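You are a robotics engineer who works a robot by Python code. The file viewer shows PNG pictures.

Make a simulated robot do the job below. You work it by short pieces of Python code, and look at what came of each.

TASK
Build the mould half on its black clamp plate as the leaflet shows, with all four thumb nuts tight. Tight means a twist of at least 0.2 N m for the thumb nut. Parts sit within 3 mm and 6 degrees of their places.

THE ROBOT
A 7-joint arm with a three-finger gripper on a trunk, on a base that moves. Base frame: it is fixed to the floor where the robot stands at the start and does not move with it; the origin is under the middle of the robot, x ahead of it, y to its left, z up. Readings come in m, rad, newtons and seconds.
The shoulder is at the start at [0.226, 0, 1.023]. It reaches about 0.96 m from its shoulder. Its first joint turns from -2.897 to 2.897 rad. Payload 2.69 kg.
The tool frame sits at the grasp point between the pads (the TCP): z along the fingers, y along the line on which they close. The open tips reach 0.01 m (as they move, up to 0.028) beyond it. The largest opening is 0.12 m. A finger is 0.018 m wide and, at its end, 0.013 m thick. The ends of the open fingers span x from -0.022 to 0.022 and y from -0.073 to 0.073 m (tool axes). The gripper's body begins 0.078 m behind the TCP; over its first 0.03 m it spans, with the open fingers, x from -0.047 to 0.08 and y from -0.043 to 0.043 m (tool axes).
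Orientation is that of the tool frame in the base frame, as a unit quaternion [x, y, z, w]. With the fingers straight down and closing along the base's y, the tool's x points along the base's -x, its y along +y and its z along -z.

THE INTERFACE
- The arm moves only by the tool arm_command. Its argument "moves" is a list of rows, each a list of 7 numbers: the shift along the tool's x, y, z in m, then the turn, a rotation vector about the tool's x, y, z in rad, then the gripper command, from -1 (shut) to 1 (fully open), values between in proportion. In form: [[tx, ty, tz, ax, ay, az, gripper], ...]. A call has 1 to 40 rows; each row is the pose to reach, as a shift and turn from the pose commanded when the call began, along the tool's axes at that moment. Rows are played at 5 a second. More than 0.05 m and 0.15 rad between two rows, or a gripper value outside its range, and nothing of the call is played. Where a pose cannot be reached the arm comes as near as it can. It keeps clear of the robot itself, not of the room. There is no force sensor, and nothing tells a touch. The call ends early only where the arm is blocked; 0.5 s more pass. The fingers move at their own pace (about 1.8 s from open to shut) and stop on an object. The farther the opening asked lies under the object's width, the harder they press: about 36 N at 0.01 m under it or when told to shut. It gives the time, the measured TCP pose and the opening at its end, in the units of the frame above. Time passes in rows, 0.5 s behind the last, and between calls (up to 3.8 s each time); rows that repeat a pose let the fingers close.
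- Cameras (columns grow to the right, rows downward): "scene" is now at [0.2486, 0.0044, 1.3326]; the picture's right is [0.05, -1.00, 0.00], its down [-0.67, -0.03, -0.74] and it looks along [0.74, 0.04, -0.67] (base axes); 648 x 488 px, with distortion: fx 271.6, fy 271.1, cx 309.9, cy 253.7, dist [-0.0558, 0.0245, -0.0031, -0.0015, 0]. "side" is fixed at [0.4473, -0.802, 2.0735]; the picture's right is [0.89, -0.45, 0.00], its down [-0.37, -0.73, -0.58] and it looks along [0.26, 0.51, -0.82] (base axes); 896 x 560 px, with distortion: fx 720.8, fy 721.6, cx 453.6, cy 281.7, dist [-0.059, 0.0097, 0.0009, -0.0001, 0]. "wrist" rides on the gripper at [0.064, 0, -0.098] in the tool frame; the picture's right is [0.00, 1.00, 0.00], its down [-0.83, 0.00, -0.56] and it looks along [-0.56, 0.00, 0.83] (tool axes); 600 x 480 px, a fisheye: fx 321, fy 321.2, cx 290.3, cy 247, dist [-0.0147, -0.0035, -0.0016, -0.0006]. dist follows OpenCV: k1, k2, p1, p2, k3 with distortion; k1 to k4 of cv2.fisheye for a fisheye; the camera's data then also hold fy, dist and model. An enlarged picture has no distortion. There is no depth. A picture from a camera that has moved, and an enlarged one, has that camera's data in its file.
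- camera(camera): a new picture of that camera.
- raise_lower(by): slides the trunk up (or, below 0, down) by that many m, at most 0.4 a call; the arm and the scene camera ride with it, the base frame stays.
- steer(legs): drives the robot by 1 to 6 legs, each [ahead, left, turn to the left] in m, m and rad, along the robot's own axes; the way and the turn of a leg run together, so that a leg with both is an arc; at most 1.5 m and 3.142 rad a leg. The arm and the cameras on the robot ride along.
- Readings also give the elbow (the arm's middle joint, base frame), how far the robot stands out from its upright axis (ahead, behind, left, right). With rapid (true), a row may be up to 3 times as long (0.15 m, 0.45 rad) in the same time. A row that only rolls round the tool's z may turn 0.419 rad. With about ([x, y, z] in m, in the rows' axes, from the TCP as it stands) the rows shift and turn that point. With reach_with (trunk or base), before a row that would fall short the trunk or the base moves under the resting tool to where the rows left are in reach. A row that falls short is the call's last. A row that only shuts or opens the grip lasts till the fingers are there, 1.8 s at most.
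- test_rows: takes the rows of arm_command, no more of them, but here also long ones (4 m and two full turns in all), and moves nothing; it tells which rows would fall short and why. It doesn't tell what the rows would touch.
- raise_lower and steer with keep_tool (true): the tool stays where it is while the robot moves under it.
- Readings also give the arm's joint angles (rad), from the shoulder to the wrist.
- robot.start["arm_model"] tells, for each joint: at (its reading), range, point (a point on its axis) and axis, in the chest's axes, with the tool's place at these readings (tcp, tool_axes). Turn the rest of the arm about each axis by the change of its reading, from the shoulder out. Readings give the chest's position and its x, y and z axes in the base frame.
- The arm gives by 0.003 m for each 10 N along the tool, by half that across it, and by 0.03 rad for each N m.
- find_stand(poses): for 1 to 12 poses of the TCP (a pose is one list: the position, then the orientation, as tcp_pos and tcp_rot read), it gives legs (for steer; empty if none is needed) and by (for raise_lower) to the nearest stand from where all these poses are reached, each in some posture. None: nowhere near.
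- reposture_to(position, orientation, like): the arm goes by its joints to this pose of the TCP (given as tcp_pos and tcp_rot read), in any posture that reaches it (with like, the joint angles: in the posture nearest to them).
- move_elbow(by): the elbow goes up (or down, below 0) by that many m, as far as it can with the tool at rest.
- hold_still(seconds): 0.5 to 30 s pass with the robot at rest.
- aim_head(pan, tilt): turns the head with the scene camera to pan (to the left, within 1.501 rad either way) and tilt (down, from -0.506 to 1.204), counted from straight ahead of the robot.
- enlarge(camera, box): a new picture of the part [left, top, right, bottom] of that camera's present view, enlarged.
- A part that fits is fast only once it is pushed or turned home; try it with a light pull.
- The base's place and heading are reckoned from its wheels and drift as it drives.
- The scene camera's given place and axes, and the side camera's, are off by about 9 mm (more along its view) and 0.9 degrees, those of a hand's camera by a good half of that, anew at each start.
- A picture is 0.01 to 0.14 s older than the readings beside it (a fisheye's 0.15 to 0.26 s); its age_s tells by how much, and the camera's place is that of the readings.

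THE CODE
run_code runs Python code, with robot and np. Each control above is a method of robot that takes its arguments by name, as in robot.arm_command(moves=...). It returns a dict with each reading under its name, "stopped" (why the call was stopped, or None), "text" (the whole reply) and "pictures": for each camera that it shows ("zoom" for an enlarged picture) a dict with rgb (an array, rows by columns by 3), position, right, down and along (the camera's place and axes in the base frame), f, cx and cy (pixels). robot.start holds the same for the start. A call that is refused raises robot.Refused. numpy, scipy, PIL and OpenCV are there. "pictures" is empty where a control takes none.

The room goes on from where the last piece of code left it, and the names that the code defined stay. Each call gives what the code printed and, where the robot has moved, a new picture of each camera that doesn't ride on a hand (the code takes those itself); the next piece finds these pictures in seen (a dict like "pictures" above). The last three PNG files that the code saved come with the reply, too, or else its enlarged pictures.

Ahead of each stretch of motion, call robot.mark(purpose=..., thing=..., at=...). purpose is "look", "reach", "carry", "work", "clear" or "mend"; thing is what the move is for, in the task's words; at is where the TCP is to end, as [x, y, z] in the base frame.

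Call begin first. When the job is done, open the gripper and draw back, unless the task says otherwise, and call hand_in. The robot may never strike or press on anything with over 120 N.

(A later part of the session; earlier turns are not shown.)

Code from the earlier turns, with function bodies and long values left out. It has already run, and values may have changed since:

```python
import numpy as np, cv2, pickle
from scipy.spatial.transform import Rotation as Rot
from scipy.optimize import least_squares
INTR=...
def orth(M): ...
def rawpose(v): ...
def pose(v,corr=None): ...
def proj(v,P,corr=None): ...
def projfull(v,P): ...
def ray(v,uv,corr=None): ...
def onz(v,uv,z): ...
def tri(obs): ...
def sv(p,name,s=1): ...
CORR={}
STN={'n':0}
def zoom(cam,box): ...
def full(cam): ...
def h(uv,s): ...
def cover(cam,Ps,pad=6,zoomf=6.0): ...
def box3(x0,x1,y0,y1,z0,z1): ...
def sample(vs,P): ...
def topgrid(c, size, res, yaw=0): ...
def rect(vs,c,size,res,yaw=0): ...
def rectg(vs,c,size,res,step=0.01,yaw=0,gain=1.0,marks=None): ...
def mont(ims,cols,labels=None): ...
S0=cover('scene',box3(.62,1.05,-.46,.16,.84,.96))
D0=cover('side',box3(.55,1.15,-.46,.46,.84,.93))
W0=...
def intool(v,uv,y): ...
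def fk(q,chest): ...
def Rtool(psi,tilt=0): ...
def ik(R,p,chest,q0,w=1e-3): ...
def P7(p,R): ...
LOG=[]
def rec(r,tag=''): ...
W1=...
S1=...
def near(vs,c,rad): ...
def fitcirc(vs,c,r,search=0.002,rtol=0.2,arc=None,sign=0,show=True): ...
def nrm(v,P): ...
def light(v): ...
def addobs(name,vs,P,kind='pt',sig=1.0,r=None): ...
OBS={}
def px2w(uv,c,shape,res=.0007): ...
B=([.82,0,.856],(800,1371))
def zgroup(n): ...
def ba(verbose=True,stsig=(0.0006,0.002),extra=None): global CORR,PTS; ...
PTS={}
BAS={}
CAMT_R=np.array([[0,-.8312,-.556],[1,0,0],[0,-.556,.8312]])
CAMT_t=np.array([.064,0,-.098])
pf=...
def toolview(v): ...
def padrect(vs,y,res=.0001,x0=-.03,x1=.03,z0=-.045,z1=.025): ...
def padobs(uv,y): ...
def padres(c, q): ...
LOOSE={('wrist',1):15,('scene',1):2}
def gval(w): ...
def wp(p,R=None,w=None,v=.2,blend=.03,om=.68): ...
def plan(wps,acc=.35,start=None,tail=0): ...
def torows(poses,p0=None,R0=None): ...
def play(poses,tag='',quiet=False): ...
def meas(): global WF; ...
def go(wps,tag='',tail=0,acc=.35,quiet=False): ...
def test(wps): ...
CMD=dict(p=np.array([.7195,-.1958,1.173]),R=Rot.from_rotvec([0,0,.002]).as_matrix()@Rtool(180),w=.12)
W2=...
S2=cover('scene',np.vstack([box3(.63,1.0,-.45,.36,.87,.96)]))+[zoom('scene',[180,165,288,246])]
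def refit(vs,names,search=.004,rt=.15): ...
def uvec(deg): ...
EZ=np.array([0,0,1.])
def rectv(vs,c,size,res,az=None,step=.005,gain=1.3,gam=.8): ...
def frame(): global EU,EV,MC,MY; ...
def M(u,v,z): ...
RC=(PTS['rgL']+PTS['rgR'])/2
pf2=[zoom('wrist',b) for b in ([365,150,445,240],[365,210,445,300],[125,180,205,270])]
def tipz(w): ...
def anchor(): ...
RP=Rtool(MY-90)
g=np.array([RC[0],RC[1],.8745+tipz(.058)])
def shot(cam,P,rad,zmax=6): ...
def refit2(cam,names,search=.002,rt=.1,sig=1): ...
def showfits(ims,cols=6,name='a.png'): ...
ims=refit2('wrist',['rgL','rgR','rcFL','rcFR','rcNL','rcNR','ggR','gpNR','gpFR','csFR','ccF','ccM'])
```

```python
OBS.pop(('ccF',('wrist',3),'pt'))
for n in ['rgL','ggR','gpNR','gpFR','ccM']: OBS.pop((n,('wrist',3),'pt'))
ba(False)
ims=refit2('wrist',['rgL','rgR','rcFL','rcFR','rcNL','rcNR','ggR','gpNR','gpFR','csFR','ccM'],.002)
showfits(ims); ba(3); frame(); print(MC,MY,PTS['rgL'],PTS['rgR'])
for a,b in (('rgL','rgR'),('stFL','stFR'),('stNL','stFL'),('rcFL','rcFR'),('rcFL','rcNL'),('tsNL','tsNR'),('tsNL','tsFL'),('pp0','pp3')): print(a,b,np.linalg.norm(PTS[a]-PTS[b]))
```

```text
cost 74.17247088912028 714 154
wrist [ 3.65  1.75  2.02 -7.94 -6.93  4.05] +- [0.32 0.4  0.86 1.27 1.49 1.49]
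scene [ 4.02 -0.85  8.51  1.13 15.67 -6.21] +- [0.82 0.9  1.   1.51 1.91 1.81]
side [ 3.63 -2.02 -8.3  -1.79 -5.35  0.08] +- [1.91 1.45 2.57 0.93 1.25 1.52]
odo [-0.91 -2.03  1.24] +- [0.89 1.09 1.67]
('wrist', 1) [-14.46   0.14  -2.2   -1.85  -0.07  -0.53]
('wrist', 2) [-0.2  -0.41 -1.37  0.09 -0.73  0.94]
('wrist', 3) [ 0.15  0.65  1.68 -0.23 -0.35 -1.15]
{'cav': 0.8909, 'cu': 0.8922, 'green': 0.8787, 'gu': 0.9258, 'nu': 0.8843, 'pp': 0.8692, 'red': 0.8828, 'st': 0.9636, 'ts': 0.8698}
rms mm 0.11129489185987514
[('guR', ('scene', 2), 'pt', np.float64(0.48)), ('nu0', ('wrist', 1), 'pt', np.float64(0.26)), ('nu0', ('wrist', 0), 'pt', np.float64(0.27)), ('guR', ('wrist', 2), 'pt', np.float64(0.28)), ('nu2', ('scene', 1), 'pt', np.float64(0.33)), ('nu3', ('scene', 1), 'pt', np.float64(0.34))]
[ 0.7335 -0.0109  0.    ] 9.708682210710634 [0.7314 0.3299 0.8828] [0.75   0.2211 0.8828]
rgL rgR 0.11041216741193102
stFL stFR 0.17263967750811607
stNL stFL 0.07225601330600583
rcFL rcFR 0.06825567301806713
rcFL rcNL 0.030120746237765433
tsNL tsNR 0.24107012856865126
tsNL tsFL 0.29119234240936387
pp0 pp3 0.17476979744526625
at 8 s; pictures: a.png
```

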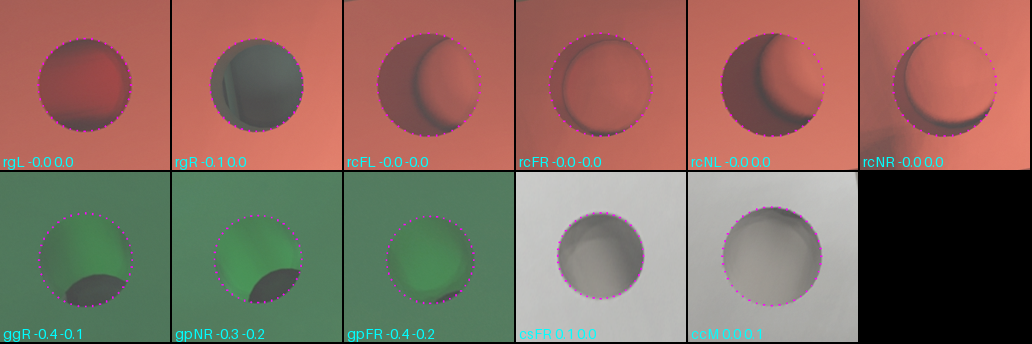

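```python
def scalec(x,idx):
    d=lambda a,b: np.linalg.norm(x[idx[('p',a)]]-x[idx[('p',b)]])
    return [(d('stFL','stFR')-.172)/.0001,(d('stNL','stNR')-.172)/.0001,(d('csFL','csFR')-.172)/.0001,(d('rgL','rgR')-.110)/.0001]
def BA(v=3): ba(v,stsig=(.0012,.0025),extra=scalec); frame()
BA(7); print(MC,MY)
def tooltrue(v):
    R,t=pose(v); c=CORR['wrist']; Rm=orth(CAMT_R)@Rot.from_rotvec(c[3:]).as_matrix(); tm=CAMT_t+orth(CAMT_R)@c[:3]
    Rt=R@Rm.T; return t-Rt@tm,Rt
for v in (W0[0],W2[0],WF):
    p,R=tooltrue(v); d=[d for d in LOG if d['st']==v['st'][1]]
    print(v['st'],p,Rot.from_matrix(R@Rtool(MY-90).T).as_rotvec()*1000)
    if d: d=d[0]; print('  cmd',d['cmd'][0],'meas',d['meas'][0],'tcp',d['tcp_pos'],'fk',fk(d['joint angles'],np.array(d['chest position']))[1])
print((PTS['rgL']+PTS['rgR'])/2)
```

```text
cost 58.30226914652192 718 154
wrist [ 3.72  1.75  1.76 -7.86 -6.99  4.38] +- [0.35 0.41 0.91 1.48 1.76 1.69]
scene [ 4.2  -1.09  9.31  1.2  15.58 -5.64] +- [1.26 1.27 1.28 1.81 2.35 2.24]
side [ 2.81 -1.84 -3.71 -1.16 -5.17  0.41] +- [2.34 1.55 1.72 0.94 1.5  1.89]
odo [ 0.02 -1.56  1.29] +- [1.23 1.48 2.03]
('scene', 0) [-0.05 -0.04 -0.01  0.16 -0.29  0.13]
('scene', 1) [ 0.64 -0.12  0.07 -0.73  0.89 -0.25]
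('scene', 2) [ 0.12 -0.04 -0.17 -0.62 -0.02 -0.41]
('wrist', 0) [ 0.06 -0.1  -0.9  -0.01 -2.08  0.28]
('wrist', 1) [-14.22   0.71  -2.71  -1.48  -0.36  -0.62]
('wrist', 2) [-0.41  0.07 -1.51  0.99 -1.18  0.83]
('wrist', 3) [ 0.12  0.19  2.46 -0.78 -0.61 -1.17]
{'cav': 0.8922, 'cu': 0.8933, 'green': 0.8801, 'gu': 0.9269, 'nu': 0.8855, 'pp': 0.8704, 'red': 0.8841, 'st': 0.9645, 'ts': 0.871}
rms mm 0.10780771826607025
[('guR', ('scene', 2), 'pt', np.float64(0.47)), ('nu0', ('wrist', 1), 'pt', np.float64(0.26)), ('guR', ('wrist', 2), 'pt', np.float64(0.29)), ('nu0', ('wrist', 0), 'pt', np.float64(0.27)), ('nu3', ('scene', 1), 'pt', np.float64(0.35)), ('nu2', ('scene', 1), 'pt', np.float64(0.32))]
[ 0.7334 -0.0109  0.    ] 9.678291099229995
('wrist', 0) [ 0.5226 -0.196   1.1715] [   -0.8683    -0.2536 -1733.7092]
('wrist', 2) [ 0.7325 -0.0546  1.0488] [-0.4006  1.6115  5.6055]
  cmd [ 0.735 -0.055  1.05 ] meas [ 0.7329 -0.0548  1.0502] tcp [0.7332, -0.0548, 1.0509] fk [ 0.7319 -0.055   1.0514]
('wrist', 3) [0.7421 0.2736 0.9029] [-2.0151  3.014   2.9588]
  cmd [0.7412 0.2737 0.9013] meas [0.7418 0.2735 0.9005] tcp [0.7429, 0.2747, 0.901] fk [0.7421 0.2733 0.9024]
[0.7407 0.2746 0.8841]
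at 8 s; pictures: none, as the robot has not moved
```

```python
def anchorv(v=None):
    p,R=tooltrue(v or WF); CMD['p']=p.copy(); CMD['R']=R.copy()
def grip(w,n=1): return [(CMD['p'].copy(),CMD['R'].copy(),w)]*n
def seq(*parts,tag='',tail=0,acc=.35,quiet=False):
    """parts: lists of waypoints, or ('g',width,rows)"""
    ps=[]; cur=(CMD['p'],CMD['R'],CMD['w'])
    for a in parts:
        if isinstance(a,tuple): new=[(cur[0],cur[1],a[1])]*a[2]
        else: new=plan(a,acc=acc,start=cur)
        ps+=new; cur=ps[-1]
    return play(ps+[ps[-1]]*tail,tag,quiet)
anchorv(); RP=Rtool(MY-90); RC=(PTS['rgL']+PTS['rgR'])/2
g=np.array([RC[0],RC[1],.8728+tipz(.058)])
r=seq([wp(g,RP,v=.03)],('g',.046,2),tag='grip red')
hv=M(0,0,.937+.0296)
robot.mark(purpose='carry',thing='red plate',at=list(map(float,M(0,0,.9016))))
if .052<r['width']<.061:
    r=go([wp(g+[0,0,.12],v=.15,blend=.07),wp(M(0,0,1.02),blend=.025),wp(hv,v=.08)],'red hover',tail=1)
sv(WF,'a.png',2)
```

```text
grip red rows 4 t 10.1 w 0.0577 q [-1.749, 1.731, 1.368, 2.04, 1.333, 1.677, 1.091] 
  cmd [0.7407 0.2746 0.8996] meas-cmd mm [ 0.6   1.42 -0.24] mrad [-0.2  0.3 -2.4] tcp-cmd [ 0.3  1.1 -0.7] trunk 1.024
red hover rows 18 t 13.8 w 0.0577 q [-1.241, 1.927, 1.147, 2.304, 1.028, 1.627, 0.257] 
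  cmd [ 0.7334 -0.0109  0.9666] meas-cmd mm [-2.89  0.72 -2.41] mrad [ 4.2  1.9 -4.1] tcp-cmd [-1.3  1.2 -2.3] trunk 1.0239
at 14 s; pictures: scene, side, a.png
```

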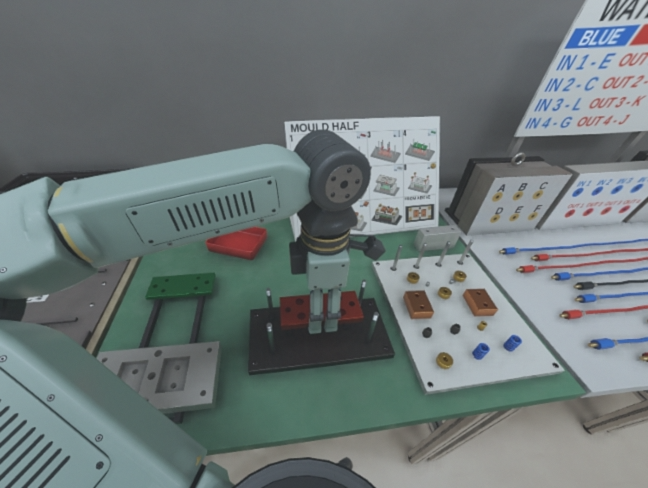

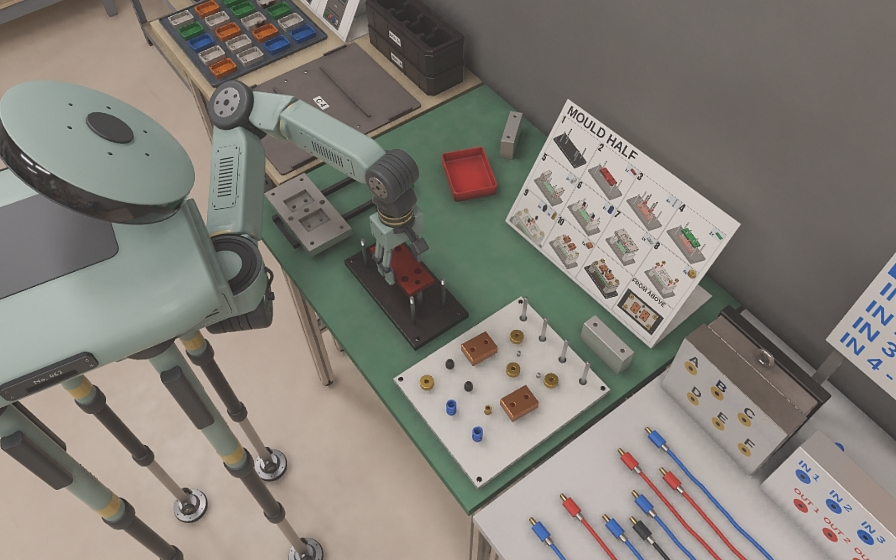

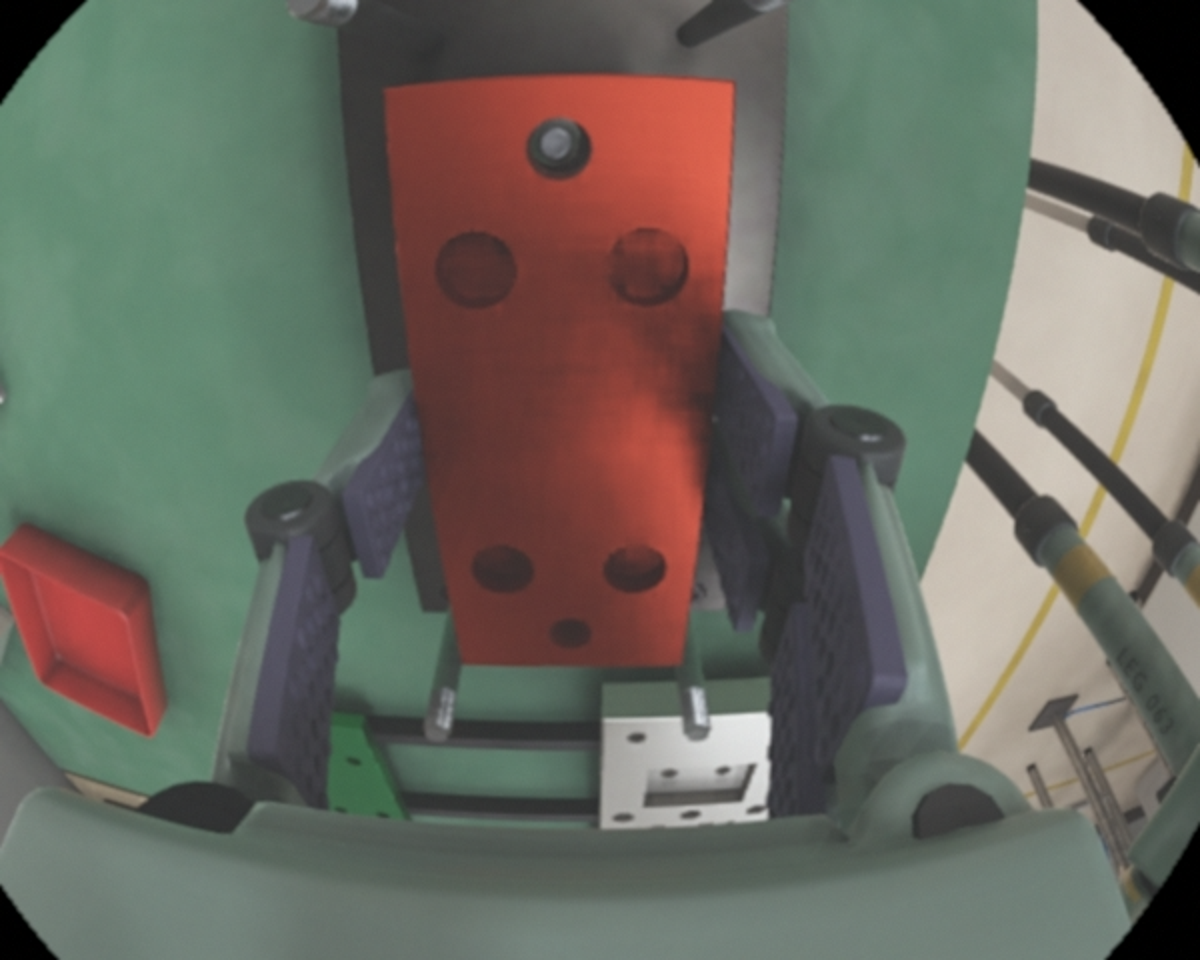

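```python
def getr(n): return np.median([o['r']*abs(PTS[n][2]-pose(o['v'])[1][2]) for o in OBS.values() if o['name']==n and o['r']])
def solvest(st,sig=(.002,.003)):
    ob=[o for o in OBS.values() if o['v']['st']==st]
    def f(x):
        c=dict(CORR); c[st]=x; res=[]
        for o in ob:
            t,d=ray(o['v'],o['n'],c); Q=PTS[o['name']]-t; res+=list((Q-d*(Q@d))/(o['sig']*(.0001+np.linalg.norm(Q)*4e-4)))
        return np.r_[res,x/np.array([sig[0]]*3+[sig[1]]*3)]
    s=least_squares(f,CORR.get(st,np.zeros(6)),x_scale=1e-3,loss='soft_l1',f_scale=2); CORR[st]=s.x; BAS[st]=s.x
    return s.x,[(o['name'],round(float(np.linalg.norm(s.fun[3*i:3*i+3])),1)) for i,o in enumerate(ob)]
def fix(names,cam='wrist',search=.004,rt=.08):
    vs={n:shot(cam,PTS[n],getr(n)+.007) for n in names}
    for it,se in enumerate((search,.001)):
        ims=[]
        for n,v in vs.items():
            C,r_,e,I=fitcirc(v,PTS[n],getr(n),se,rt); addobs(n,v,C,r=r_,sig=1.5 if n[:2] in('gu','st') else 1); ims.append((I,n+' %.1f %.1f'%tuple((C-PTS[n])[:2]*1000)))
        x,res=solvest(v['st'])
    print(cam,'station',(x*1000).round(2),res)
    return ims
def partfit(model,R0,p0,cams,search=.003,prior=(.01,.05)):
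    """model: name->(local point, radius); cams: {cam:[names]}"""
    R,p=R0.copy(),np.array(p0,float); vs={(c,n):shot(c,p+R@model[n][0],model[n][1]+.007) for c in cams for n in cams[c]}
    for se in (search,.001):
        ims=[];rays=[]
        for (c,n),v in vs.items():
            P=p+R@model[n][0]; C,r_,e,I=fitcirc(v,P,model[n][1],se,.08); rays.append((n,c)+ray(v,proj(v,C))); ims.append((I,c[:2]+n+' %.1f %.1f'%tuple((C-P)[:2]*1000)))
        def f(x):
            res=[]; Rx=Rot.from_rotvec(x[3:]).as_matrix()@R0
            for n,c,t,d in rays:
                Q=p0+x[:3]+Rx@model[n][0]-t; res+=list((Q-d*(Q@d))/(.0001 if c=='wrist' else .0003))
            return np.r_[res,x/np.array([prior[0]]*3+[prior[1]]*3)]
        s=least_squares(f,np.zeros(6),x_scale=1e-3,loss='soft_l1',f_scale=2); p=p0+s.x[:3]; R=Rot.from_rotvec(s.x[3:]).as_matrix()@R0
    print('fit res',[(r_[1][:2]+r_[0],round(float(np.linalg.norm(s.fun[3*i:3*i+3])),1)) for i,r_ in enumerate(rays)])
    return R,p,ims
def RM(): return np.stack([EU,EV,EZ],1)
def inM(p): return RM().T@(np.asarray(p)-MC)
def rotM(R): return Rot.from_matrix(RM().T@R).as_rotvec()
ims=fix(['guR','stFL','stNL','csFR','ccM','gpNR'])
p,R=tooltrue(WF); print('tool',inM(p),Rot.from_matrix(R@RP.T).as_rotvec()*1000)
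RED={'L':([0,.055,0],.0054),'R':([0,-.055,0],.0054),'FL':([.015,.034,0],.0072),'FR':([.015,-.034,0],.0072),'NL':([-.015,.034,0],.0072),'NR':([-.015,-.034,0],.0072)}
Rp,pp_,i2=partfit(RED,RM(),p+[0,0,-.0155],{'wrist':list(RED)})
print('plate',inM(pp_)*1000,rotM(Rp)*1000,'in tool',R.T@(pp_-p)*1000)
showfits(ims+i2)
```

```text
wrist station [ 1.11 -1.16  1.55 -1.04 -0.06 -0.01] [('guR', 0.2), ('stFL', 0.1), ('stNL', 0.2), ('csFR', 0.1), ('ccM', 0.1), ('gpNR', 0.2)]
tool [-0.0018 -0.0002  0.9657] [ 3.1829  1.8049 -4.1088]
fit res [('wrL', 0.1), ('wrR', 0.2), ('wrFL', 0.1), ('wrFR', 0.2), ('wrNL', 0.1), ('wrNR', 0.0)]
plate [ -1.7936  -0.4431 953.7959] [ 3.0845 -0.2135 -1.6244] in tool [ 0.2453 -0.0612 11.876 ]
at 14 s; pictures: a.png
```

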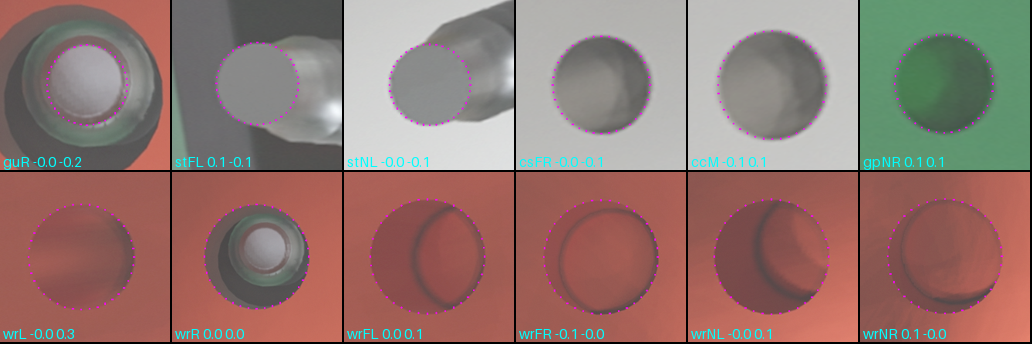

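```python
r=robot.hold_still(seconds=.5); d=rec(r,'hold'); d['cmd']=(CMD['p'].copy(),CMD['R'].copy(),CMD['w']); d['meas']=meas(); print(r['clock'],d['meas'][0]-CMD['p'])
LOOSE[('wrist',3)]=5; LOOSE[('wrist',STN['n']-1)]=5
ims=fix(['guR','stFL','stNL','csFR','ccM','gpNR'])
BA(7); print(MC,MY)
p,R=tooltrue(WF); print('tool',inM(p),Rot.from_matrix(R@RP.T).as_rotvec()*1000)
Rp,pp_,i2=partfit(RED,RM(),p+[0,0,-.012],{'wrist':list(RED)})
print('plate',inM(pp_)*1000,rotM(Rp)*1000,'in tool',R.T@(pp_-p)*1000)
showfits(ims+i2)
```

```text
14.3 [-0.003   0.0007 -0.0021]
wrist station [ 0.82 -1.06 -1.79 -1.43 -0.42 -0.73] [('guR', 0.3), ('stFL', 0.1), ('stNL', 0.2), ('csFR', 0.2), ('ccM', 0.2), ('gpNR', 0.3)]
cost 53.566704899911755 766 166
wrist [ 3.71  1.72  1.72 -8.   -6.81  4.37] +- [0.35 0.41 0.9  1.43 1.81 1.79]
scene [ 3.86 -1.98  8.32  1.27 15.48 -5.46] +- [1.29 1.28 1.28 1.8  2.48 2.36]
side [ 2.34 -2.53 -4.21 -0.85 -5.22  0.5 ] +- [2.34 1.51 1.67 0.93 1.64 2.1 ]
odo [-0.12 -1.27  1.27] +- [1.21 1.5  2.03]
('scene', 2) [ 0.03  0.06 -0.16 -0.56 -0.06 -0.42]
('wrist', 0) [-0.05  0.05  0.3   0.3  -2.22  0.19]
('wrist', 1) [-14.46   1.21  -1.4   -1.34  -0.26  -0.77]
('wrist', 2) [-0.71  0.59 -0.16  1.25 -1.35  0.71]
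('wrist', 3) [-0.21  0.72  4.05 -1.28 -0.94 -1.42]
('wrist', 5) [ 0.83 -0.6   3.01 -1.   -0.18 -0.06]
('wrist', 6) [ 0.52 -0.51 -0.43 -1.08 -0.58 -0.81]
{'cav': 0.8938, 'cu': 0.8948, 'green': 0.8817, 'gu': 0.9284, 'nu': 0.8869, 'pp': 0.8719, 'red': 0.8857, 'st': 0.966, 'ts': 0.8724}
rms mm 0.10400961974058097
[('guR', ('wrist', 2), 'pt', np.float64(0.32)), ('nu0', ('wrist', 1), 'pt', np.float64(0.26)), ('guR', ('scene', 2), 'pt', np.float64(0.44)), ('nu3', ('scene', 1), 'pt', np.float64(0.35)), ('nu0', ('wrist', 0), 'pt', np.float64(0.25)), ('nu2', ('scene', 1), 'pt', np.float64(0.32))]
[ 0.7331 -0.0103  0.    ] 9.674752427333445
tool [-0.0021 -0.0001  0.964 ] [ 3.2649  1.1655 -5.0033]
fit res [('wrL', 0.1), ('wrR', 0.2), ('wrFL', 0.1), ('wrFR', 0.2), ('wrNL', 0.1), ('wrNR', 0.1)]
plate [ -2.0518  -0.295  952.1641] [ 3.0352 -0.8237 -2.2774] in tool [ 0.2817 -0.0499 11.8277]
at 14 s; pictures: scene, side, a.png
```

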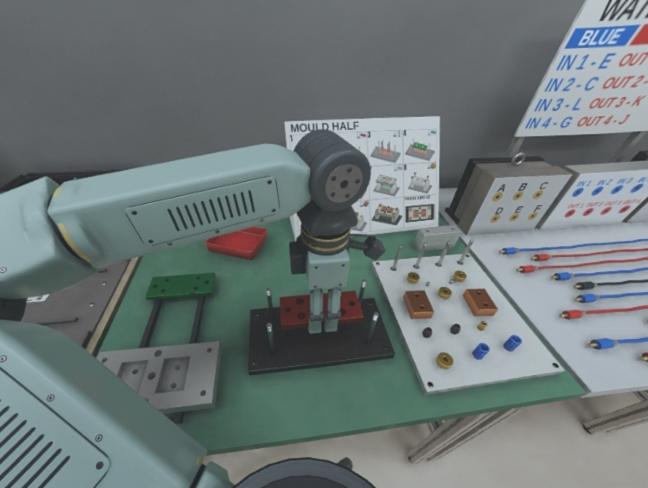

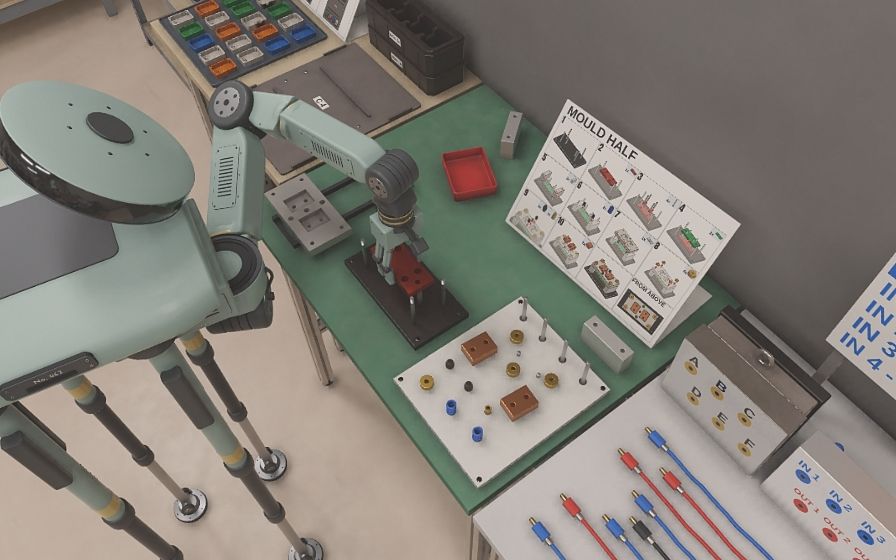

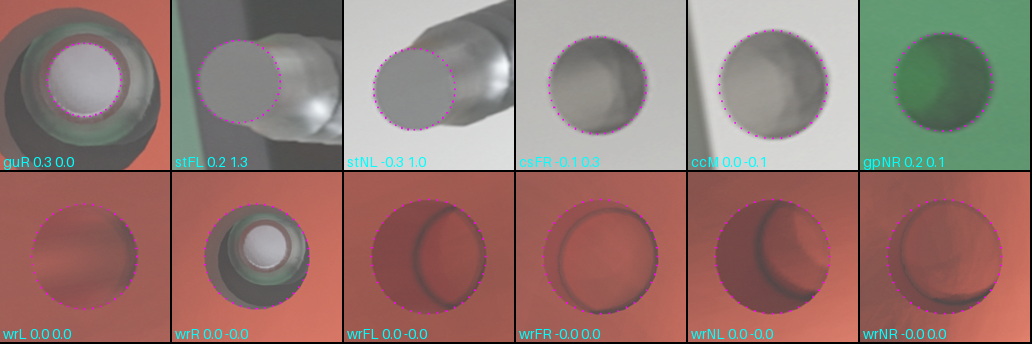

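```python
def toolfor(Rp,pp,Rt,pt,tool=None):
    """tool pose that puts the held part (Rp,pp now) at (Rt,pt)"""
    p,R=tool or tooltrue(WF); D=Rt@Rp.T; return pt+D@(p-pp),D@R
anchorv(); ZB=.8735
p1,R1=toolfor(Rp,pp_,RM(),M(0,0,.9284+.014+.003)); p2,R2=toolfor(Rp,pp_,RM(),M(0,0,ZB+.014+.002))
r=go([wp(p1,R1,v=.025,blend=.003),wp(p1-[0,0,.012],v=.025,blend=.003),wp(p2,v=.06)],'red down',tail=3)
sv(WF,'a.png',1.5); sv(shot('scene',M(0,0,.89),.08),'b.png',1.5)
```

```text
red down rows 12 t 16.8 w 0.0577 q [-1.23, 1.869, 1.302, 2.379, 1.173, 1.536, 0.229] 
  cmd [ 0.733  -0.0101  0.9013] meas-cmd mm [-0.09  0.84  1.46] mrad [ 1.5 -2.5  0.9] tcp-cmd [ 1.6 -0.1  2.8] trunk 1.0239
at 17 s; pictures: scene, side, a.png, b.png
```

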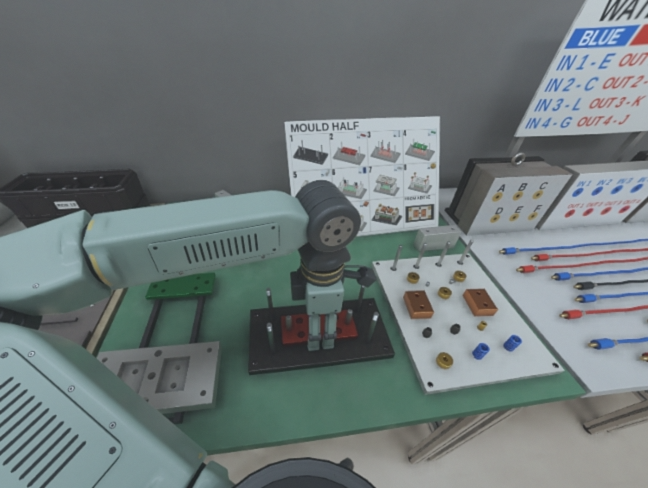

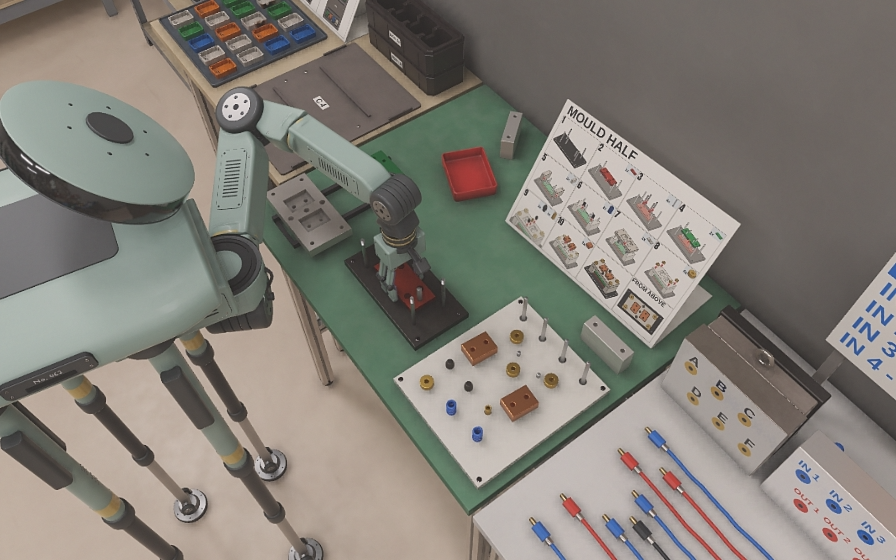

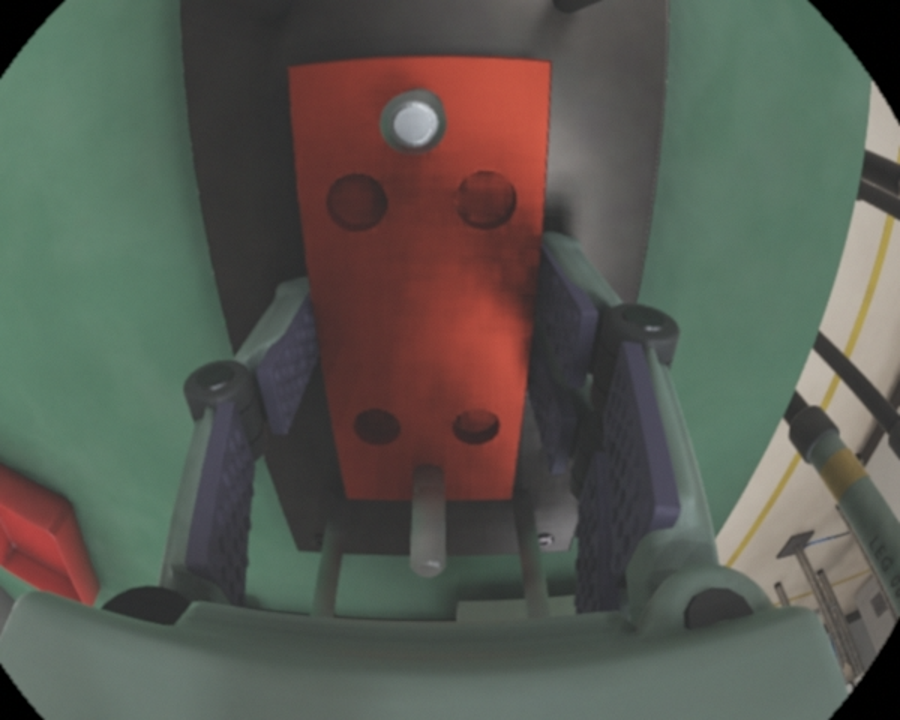

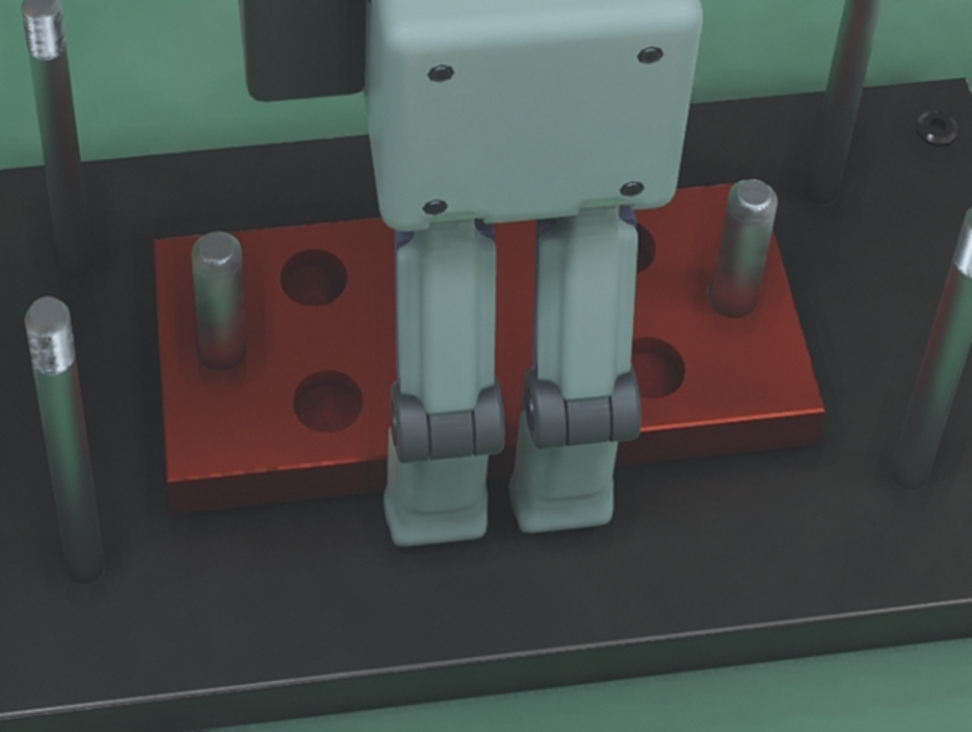

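```python
ims=[]
for vs in (S2,W1,D0):
    for k in (0,3):
        P=PTS['pp%d'%k].copy(); P[2]=.905; ims.append(rectv(vs,P,(.03,.1),.000125,step=.005))
sv(mont(ims,6),'a.png')
# rough places of the small parts from two views
def rough(uvS,uvW): # pixel picks in the earlier top views (z=.856, uncorrected cameras)
    o=[]
    for vs,uv in ((S1,uvS),(W1,uvW)):
        o.append((vs[0],proj(vs[0],px2w(uv,*B),{})))
    return tri(o)
for n,a,b in (('bkA',(999,501),(1000,499)),('bkB',(1089,486),(1090,484)),('bush',(1172,476),(1177,470)),('spA',(1140,553),(1137,557)),('spB',(1243,525),(1243,528)),('pegA',(1047,318),(1054,309)),('pegB',(1133,303),(1141,294)),('pin0',(991,132),(950,157)),('pin1',(1090,115),(1054,139)),('pin2',(1190,99),(1157,121)),('pin3',(1288,83),(1260,103))):
    P,e=rough(a,b); print(n,P,np.round(e,4)); globals()['P_'+n]=P
ims=[]
for P in (P_bkA,P_bush,P_spA,PTS['nu1'],PTS['cuA2']):
    ims.append(rectv(S2,[P[0],P[1],.888],(.036,.07),.000125))
for P in (P_bkA,P_bush,P_spA,PTS['nu1'],PTS['cuA2']):
    ims.append(rectv(S0,[P[0],P[1],.888],(.036,.07),.000125))
sv(mont(ims,5),'b.png')
```

```text
bkA [ 0.7332 -0.2157  0.8907] [0.0003 0.0003]
bkB [ 0.7416 -0.2731  0.8931] [0.0001 0.0001]
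bush [ 0.7512 -0.3303  0.889 ] [0.0001 0.0001]
spA [ 0.6937 -0.3001  0.9014] [0. 0.]
spB [ 0.7113 -0.3661  0.9019] [0.0001 0.0001]
pegA [ 0.8598 -0.2529  0.8822] [0.0002 0.0002]
pegB [ 0.8688 -0.3096  0.8835] [0.0004 0.0004]
pin0 [ 0.9099 -0.1865  0.9437] [0. 0.]
pin1 [ 0.9207 -0.2441  0.943 ] [0.0003 0.0003]
pin2 [ 0.9292 -0.301   0.9442] [0.0001 0.0001]
pin3 [ 0.9396 -0.3585  0.9436] [0.0002 0.0002]
at 17 s; pictures: a.png, b.png
```

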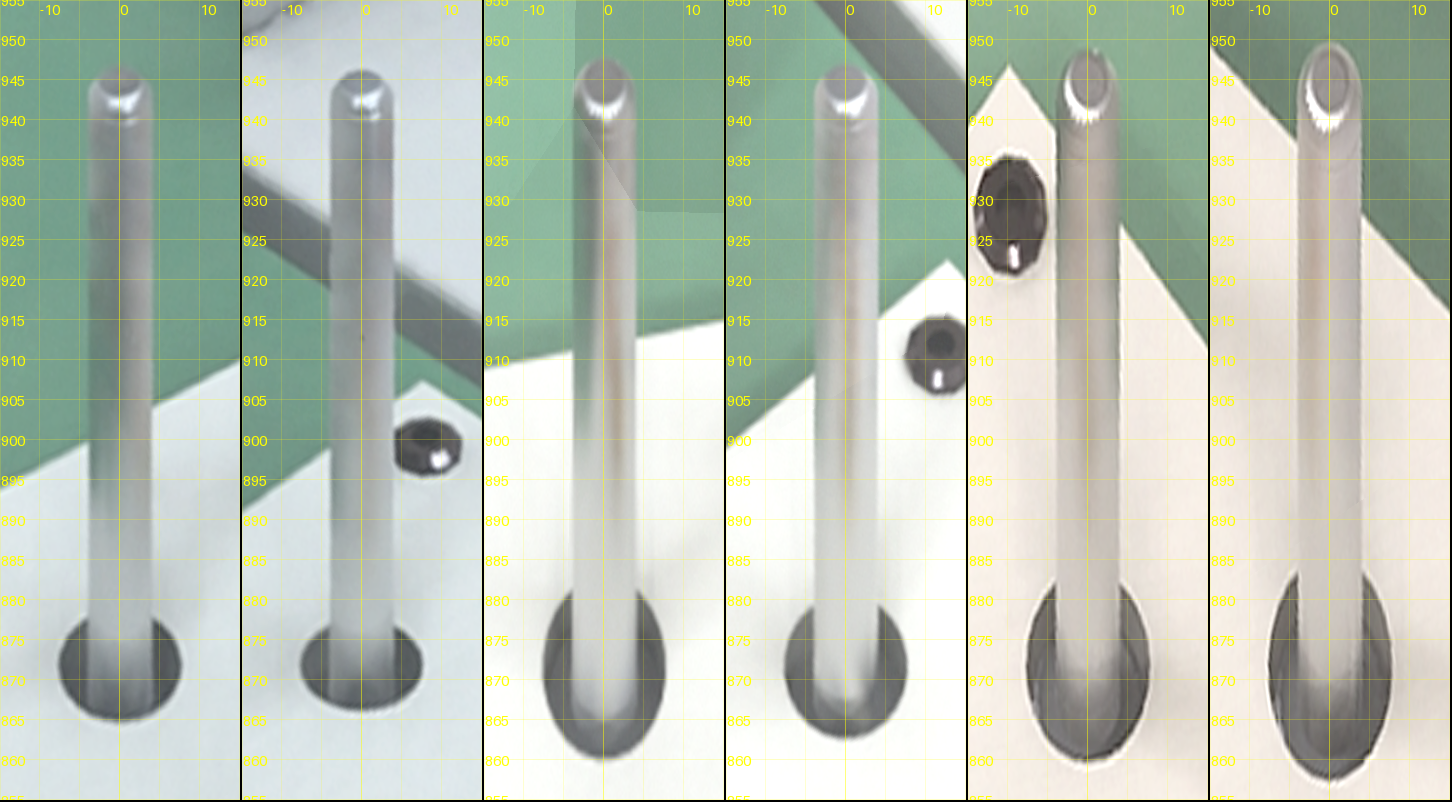

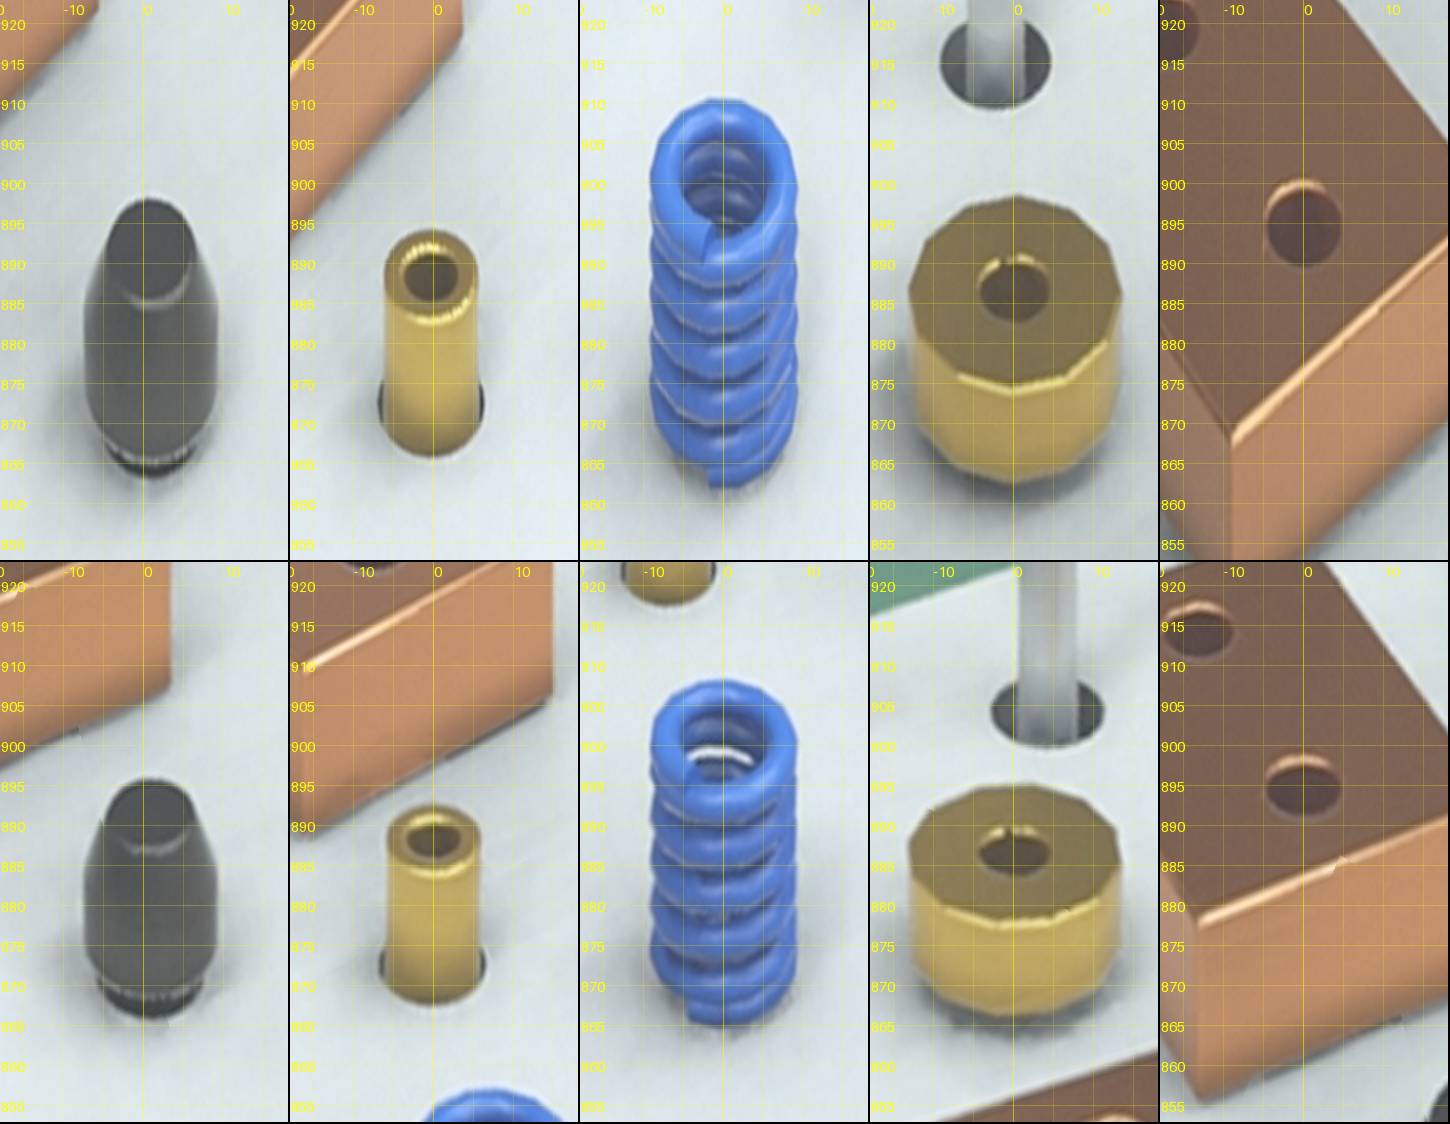

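```python
for k in [k for k in list(OBS) if k[0][:2] in('rg','rc') and k[1][1]>3]: OBS.pop(k)
def mark(pu,th,at): robot.mark(purpose=pu,thing=th,at=[float(x) for x in at])
p=CMD['p']-[0,0,.0015]
r=seq([wp(p,v=.02)],tag='red seat',quiet=True)
mark('clear','red plate',p+[0,0,.08])
r=seq(('g',.072,1),tag='red release',quiet=True)
RU=Rtool(MY); XO=.0063
def pinT(k): 
    P=PTS['pp%d'%k]; return np.array([P[0],P[1],.9225+tipz(.008)])-XO*EU
g=pinT(0); mark('reach','ejector pin',g)
r=go([wp(p+[0,0,.07],blend=.02),wp(p+[0,0,.125],w=.072,blend=.04),wp(g+[0,0,.08],RU,.03,blend=.03),wp(g+[0,0,.032],v=.08)],'over pin0',tail=3)
sv(WF,'a.png',2); sv(shot('scene',M(0,0,.89),.08),'b.png',1.5)
```

```text
over pin0 rows 23 t 22.8 w 0.0305 q [-0.49, 1.99, 1.468, 1.595, 1.15, 1.656, -1.307] 
  cmd [ 0.9039 -0.1872  0.981 ] meas-cmd mm [-1.69  0.4  -0.07] mrad [-0.3 -0.7 -1.1] tcp-cmd [-0.4  0.3  0.2] trunk 1.0237
at 23 s; pictures: scene, side, a.png, b.png
```

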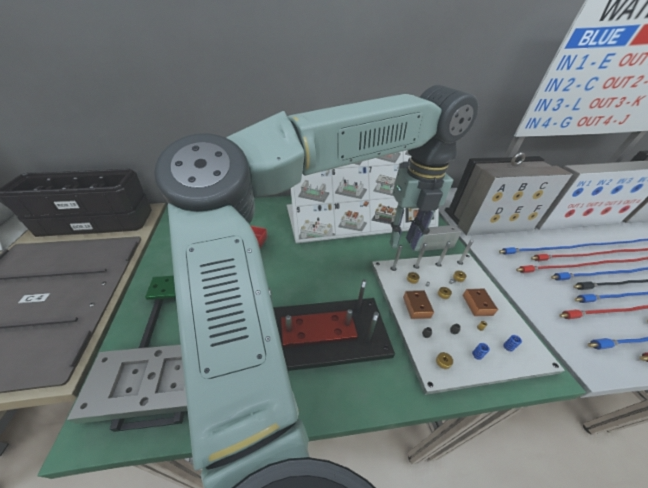

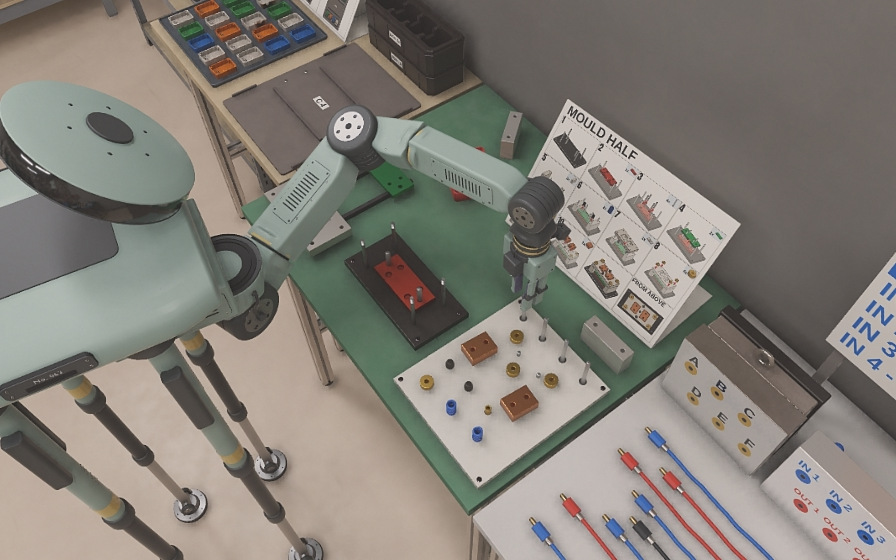

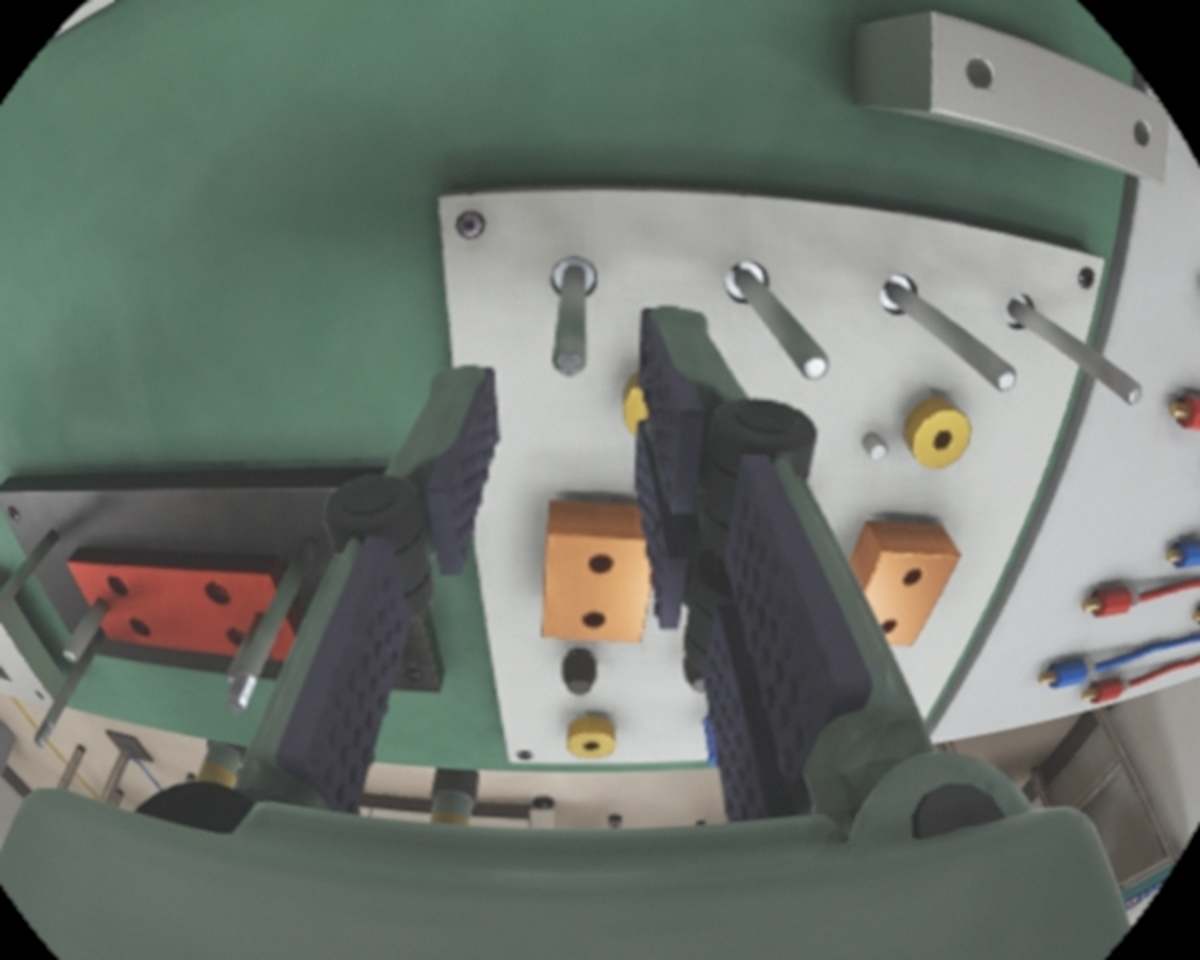

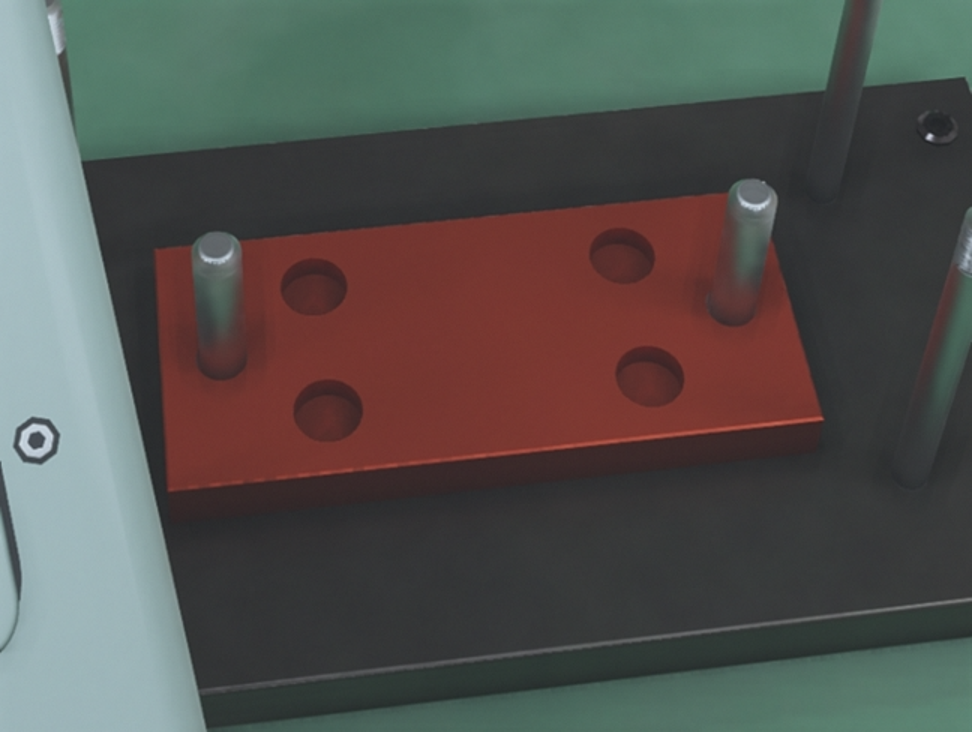

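```python
ims=fix(['pp0','pp1','pp2','pp3','tsFL','tsFR','nu3','nu0','cuA1','cuA2','stFR'],search=.002)
def newpt(n,P,r,srcs,search=.0015,rt=.1,sig=1):
    ims=[]; PTS[n]=np.array(P,float)
    for s in srcs:
        vs=shot(s,P,r+.007) if isinstance(s,str) else s
        C,r_,e,I=fitcirc(vs,P,r,search,rt); addobs(n,vs,C,r=r_,sig=sig); ims.append((I,n+' %.1f %.1f d%.1f'%(*((C-P)[:2]*1000),r_*2000)))
    return ims
ims+=fix(['pp0','nu0','tsNL','tsNR','stFR','stNR','nu3'],'scene',search=.001)[:0]
for k in range(4): ims+=newpt('pt%d'%k,[*PTS['pp%d'%k][:2],.9445],.0024,['wrist',D0],.001,.12,1.5)
for n,u,v in (('mcFL',.015,.034),('mcNL',-.015,.034),('mcFR',.015,-.034),('mcNR',-.015,-.034)):
    ims+=newpt(n,M(u,v,.8875),.0072,['scene','side']+(['wrist'] if n!='mcNR' else []))
showfits(ims,8)
BA(3)
for n in PTS:
    if n[:2] in('pt','mc','pp'): print(n,PTS[n],inM(PTS[n])*1000)
sv(mont([rectg(shot('wrist',PTS['pp0'],.014),PTS['pp0']-[0,0,.005],.024,.00005,.002),rectv(shot('wrist',PTS['pp2'],.014),PTS['pp2']-[0,0,.005],(.024,.024),.00005,step=.002,gain=1,gam=1)],2),'b.png')
```

```text
wrist station [ 1.96 -0.1  -0.1   1.67  0.44 -0.23] [('pp0', 0.3), ('pp1', 0.7), ('pp2', 0.5), ('pp3', 0.5), ('tsFL', 0.3), ('tsFR', 0.1), ('nu3', 1.7), ('nu0', 0.5), ('cuA1', 0.6), ('cuA2', 0.5), ('stFR', 0.6)]
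scene station [ 0.1   0.06 -0.15 -0.72  0.22 -0.31] [('pp0', 0.4), ('nu0', 0.4), ('tsNL', 0.2), ('tsNR', 0.2), ('stFR', 0.2), ('stNR', 0.3), ('nu3', 0.2)]
cost 62.77942662793728 889 196
wrist [ 3.91  1.66  1.48 -8.19 -7.84  4.42] +- [0.33 0.4  0.85 1.26 1.64 1.7 ]
scene [ 3.77 -1.82  7.95  1.13 15.93 -5.16] +- [1.18 1.15 1.13 1.53 2.19 2.05]
side [ 1.06 -2.15 -4.35 -0.69 -4.7   0.79] +- [2.11 1.36 1.51 0.84 1.47 1.86]
odo [-0.39 -1.36  1.37] +- [1.13 1.41 1.9 ]
('wrist', 5) [ 0.35 -0.43  3.03 -1.27  0.36  0.09]
('wrist', 6) [ 0.05 -0.35 -0.42 -1.32 -0.07 -0.64]
('wrist', 10) [ 1.22 -0.28  0.01  1.98  0.57 -0.44]
{'cav': 0.894, 'cu': 0.895, 'green': 0.8819, 'gu': 0.9286, 'mc': 0.888, 'nu': 0.8872, 'pp': 0.872, 'pt': 0.9449, 'red': 0.8859, 'st': 0.9662, 'ts': 0.8726}
rms mm 0.10141944174216556
[('guR', ('wrist', 2), 'pt', np.float64(0.33)), ('nu0', ('wrist', 1), 'pt', np.float64(0.25)), ('guR', ('scene', 2), 'pt', np.float64(0.44)), ('nu2', ('scene', 1), 'pt', np.float64(0.33)), ('nu3', ('scene', 1), 'pt', np.float64(0.32)), ('tsFR', ('scene', 1), 'pt', np.float64(0.34))]
pp0 [ 0.9094 -0.1862  0.872 ] [ 144.9661 -202.9954  872.0252]
pp1 [ 0.9192 -0.2434  0.872 ] [ 144.9994 -260.9819  872.0252]
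pp2 [ 0.9289 -0.3006  0.872 ] [ 145.012  -318.9739  872.0252]
pp3 [ 0.9386 -0.3578  0.872 ] [ 145.0369 -376.9772  872.0252]
pt0 [ 0.9096 -0.1862  0.9449] [ 145.0931 -202.9584  944.8597]
pt1 [ 0.9193 -0.2434  0.9449] [ 145.125  -261.0105  944.8597]
pt2 [ 0.929  -0.3004  0.9449] [ 145.081  -318.8427  944.8597]
pt3 [ 0.9386 -0.3579  0.9449] [ 144.9679 -377.0714  944.8597]
mcFL [0.7415 0.026  0.888 ] [ 14.9149  34.3418 887.9749]
mcNL [0.7119 0.0209 0.888 ] [-15.0649  34.316  887.9749]
mcFR [ 0.7528 -0.0411  0.888 ] [ 14.8744 -33.6792 887.9749]
mcNR [ 0.7232 -0.0461  0.888 ] [-15.1456 -33.6717 887.9749]
at 23 s; pictures: a.png, b.png
```

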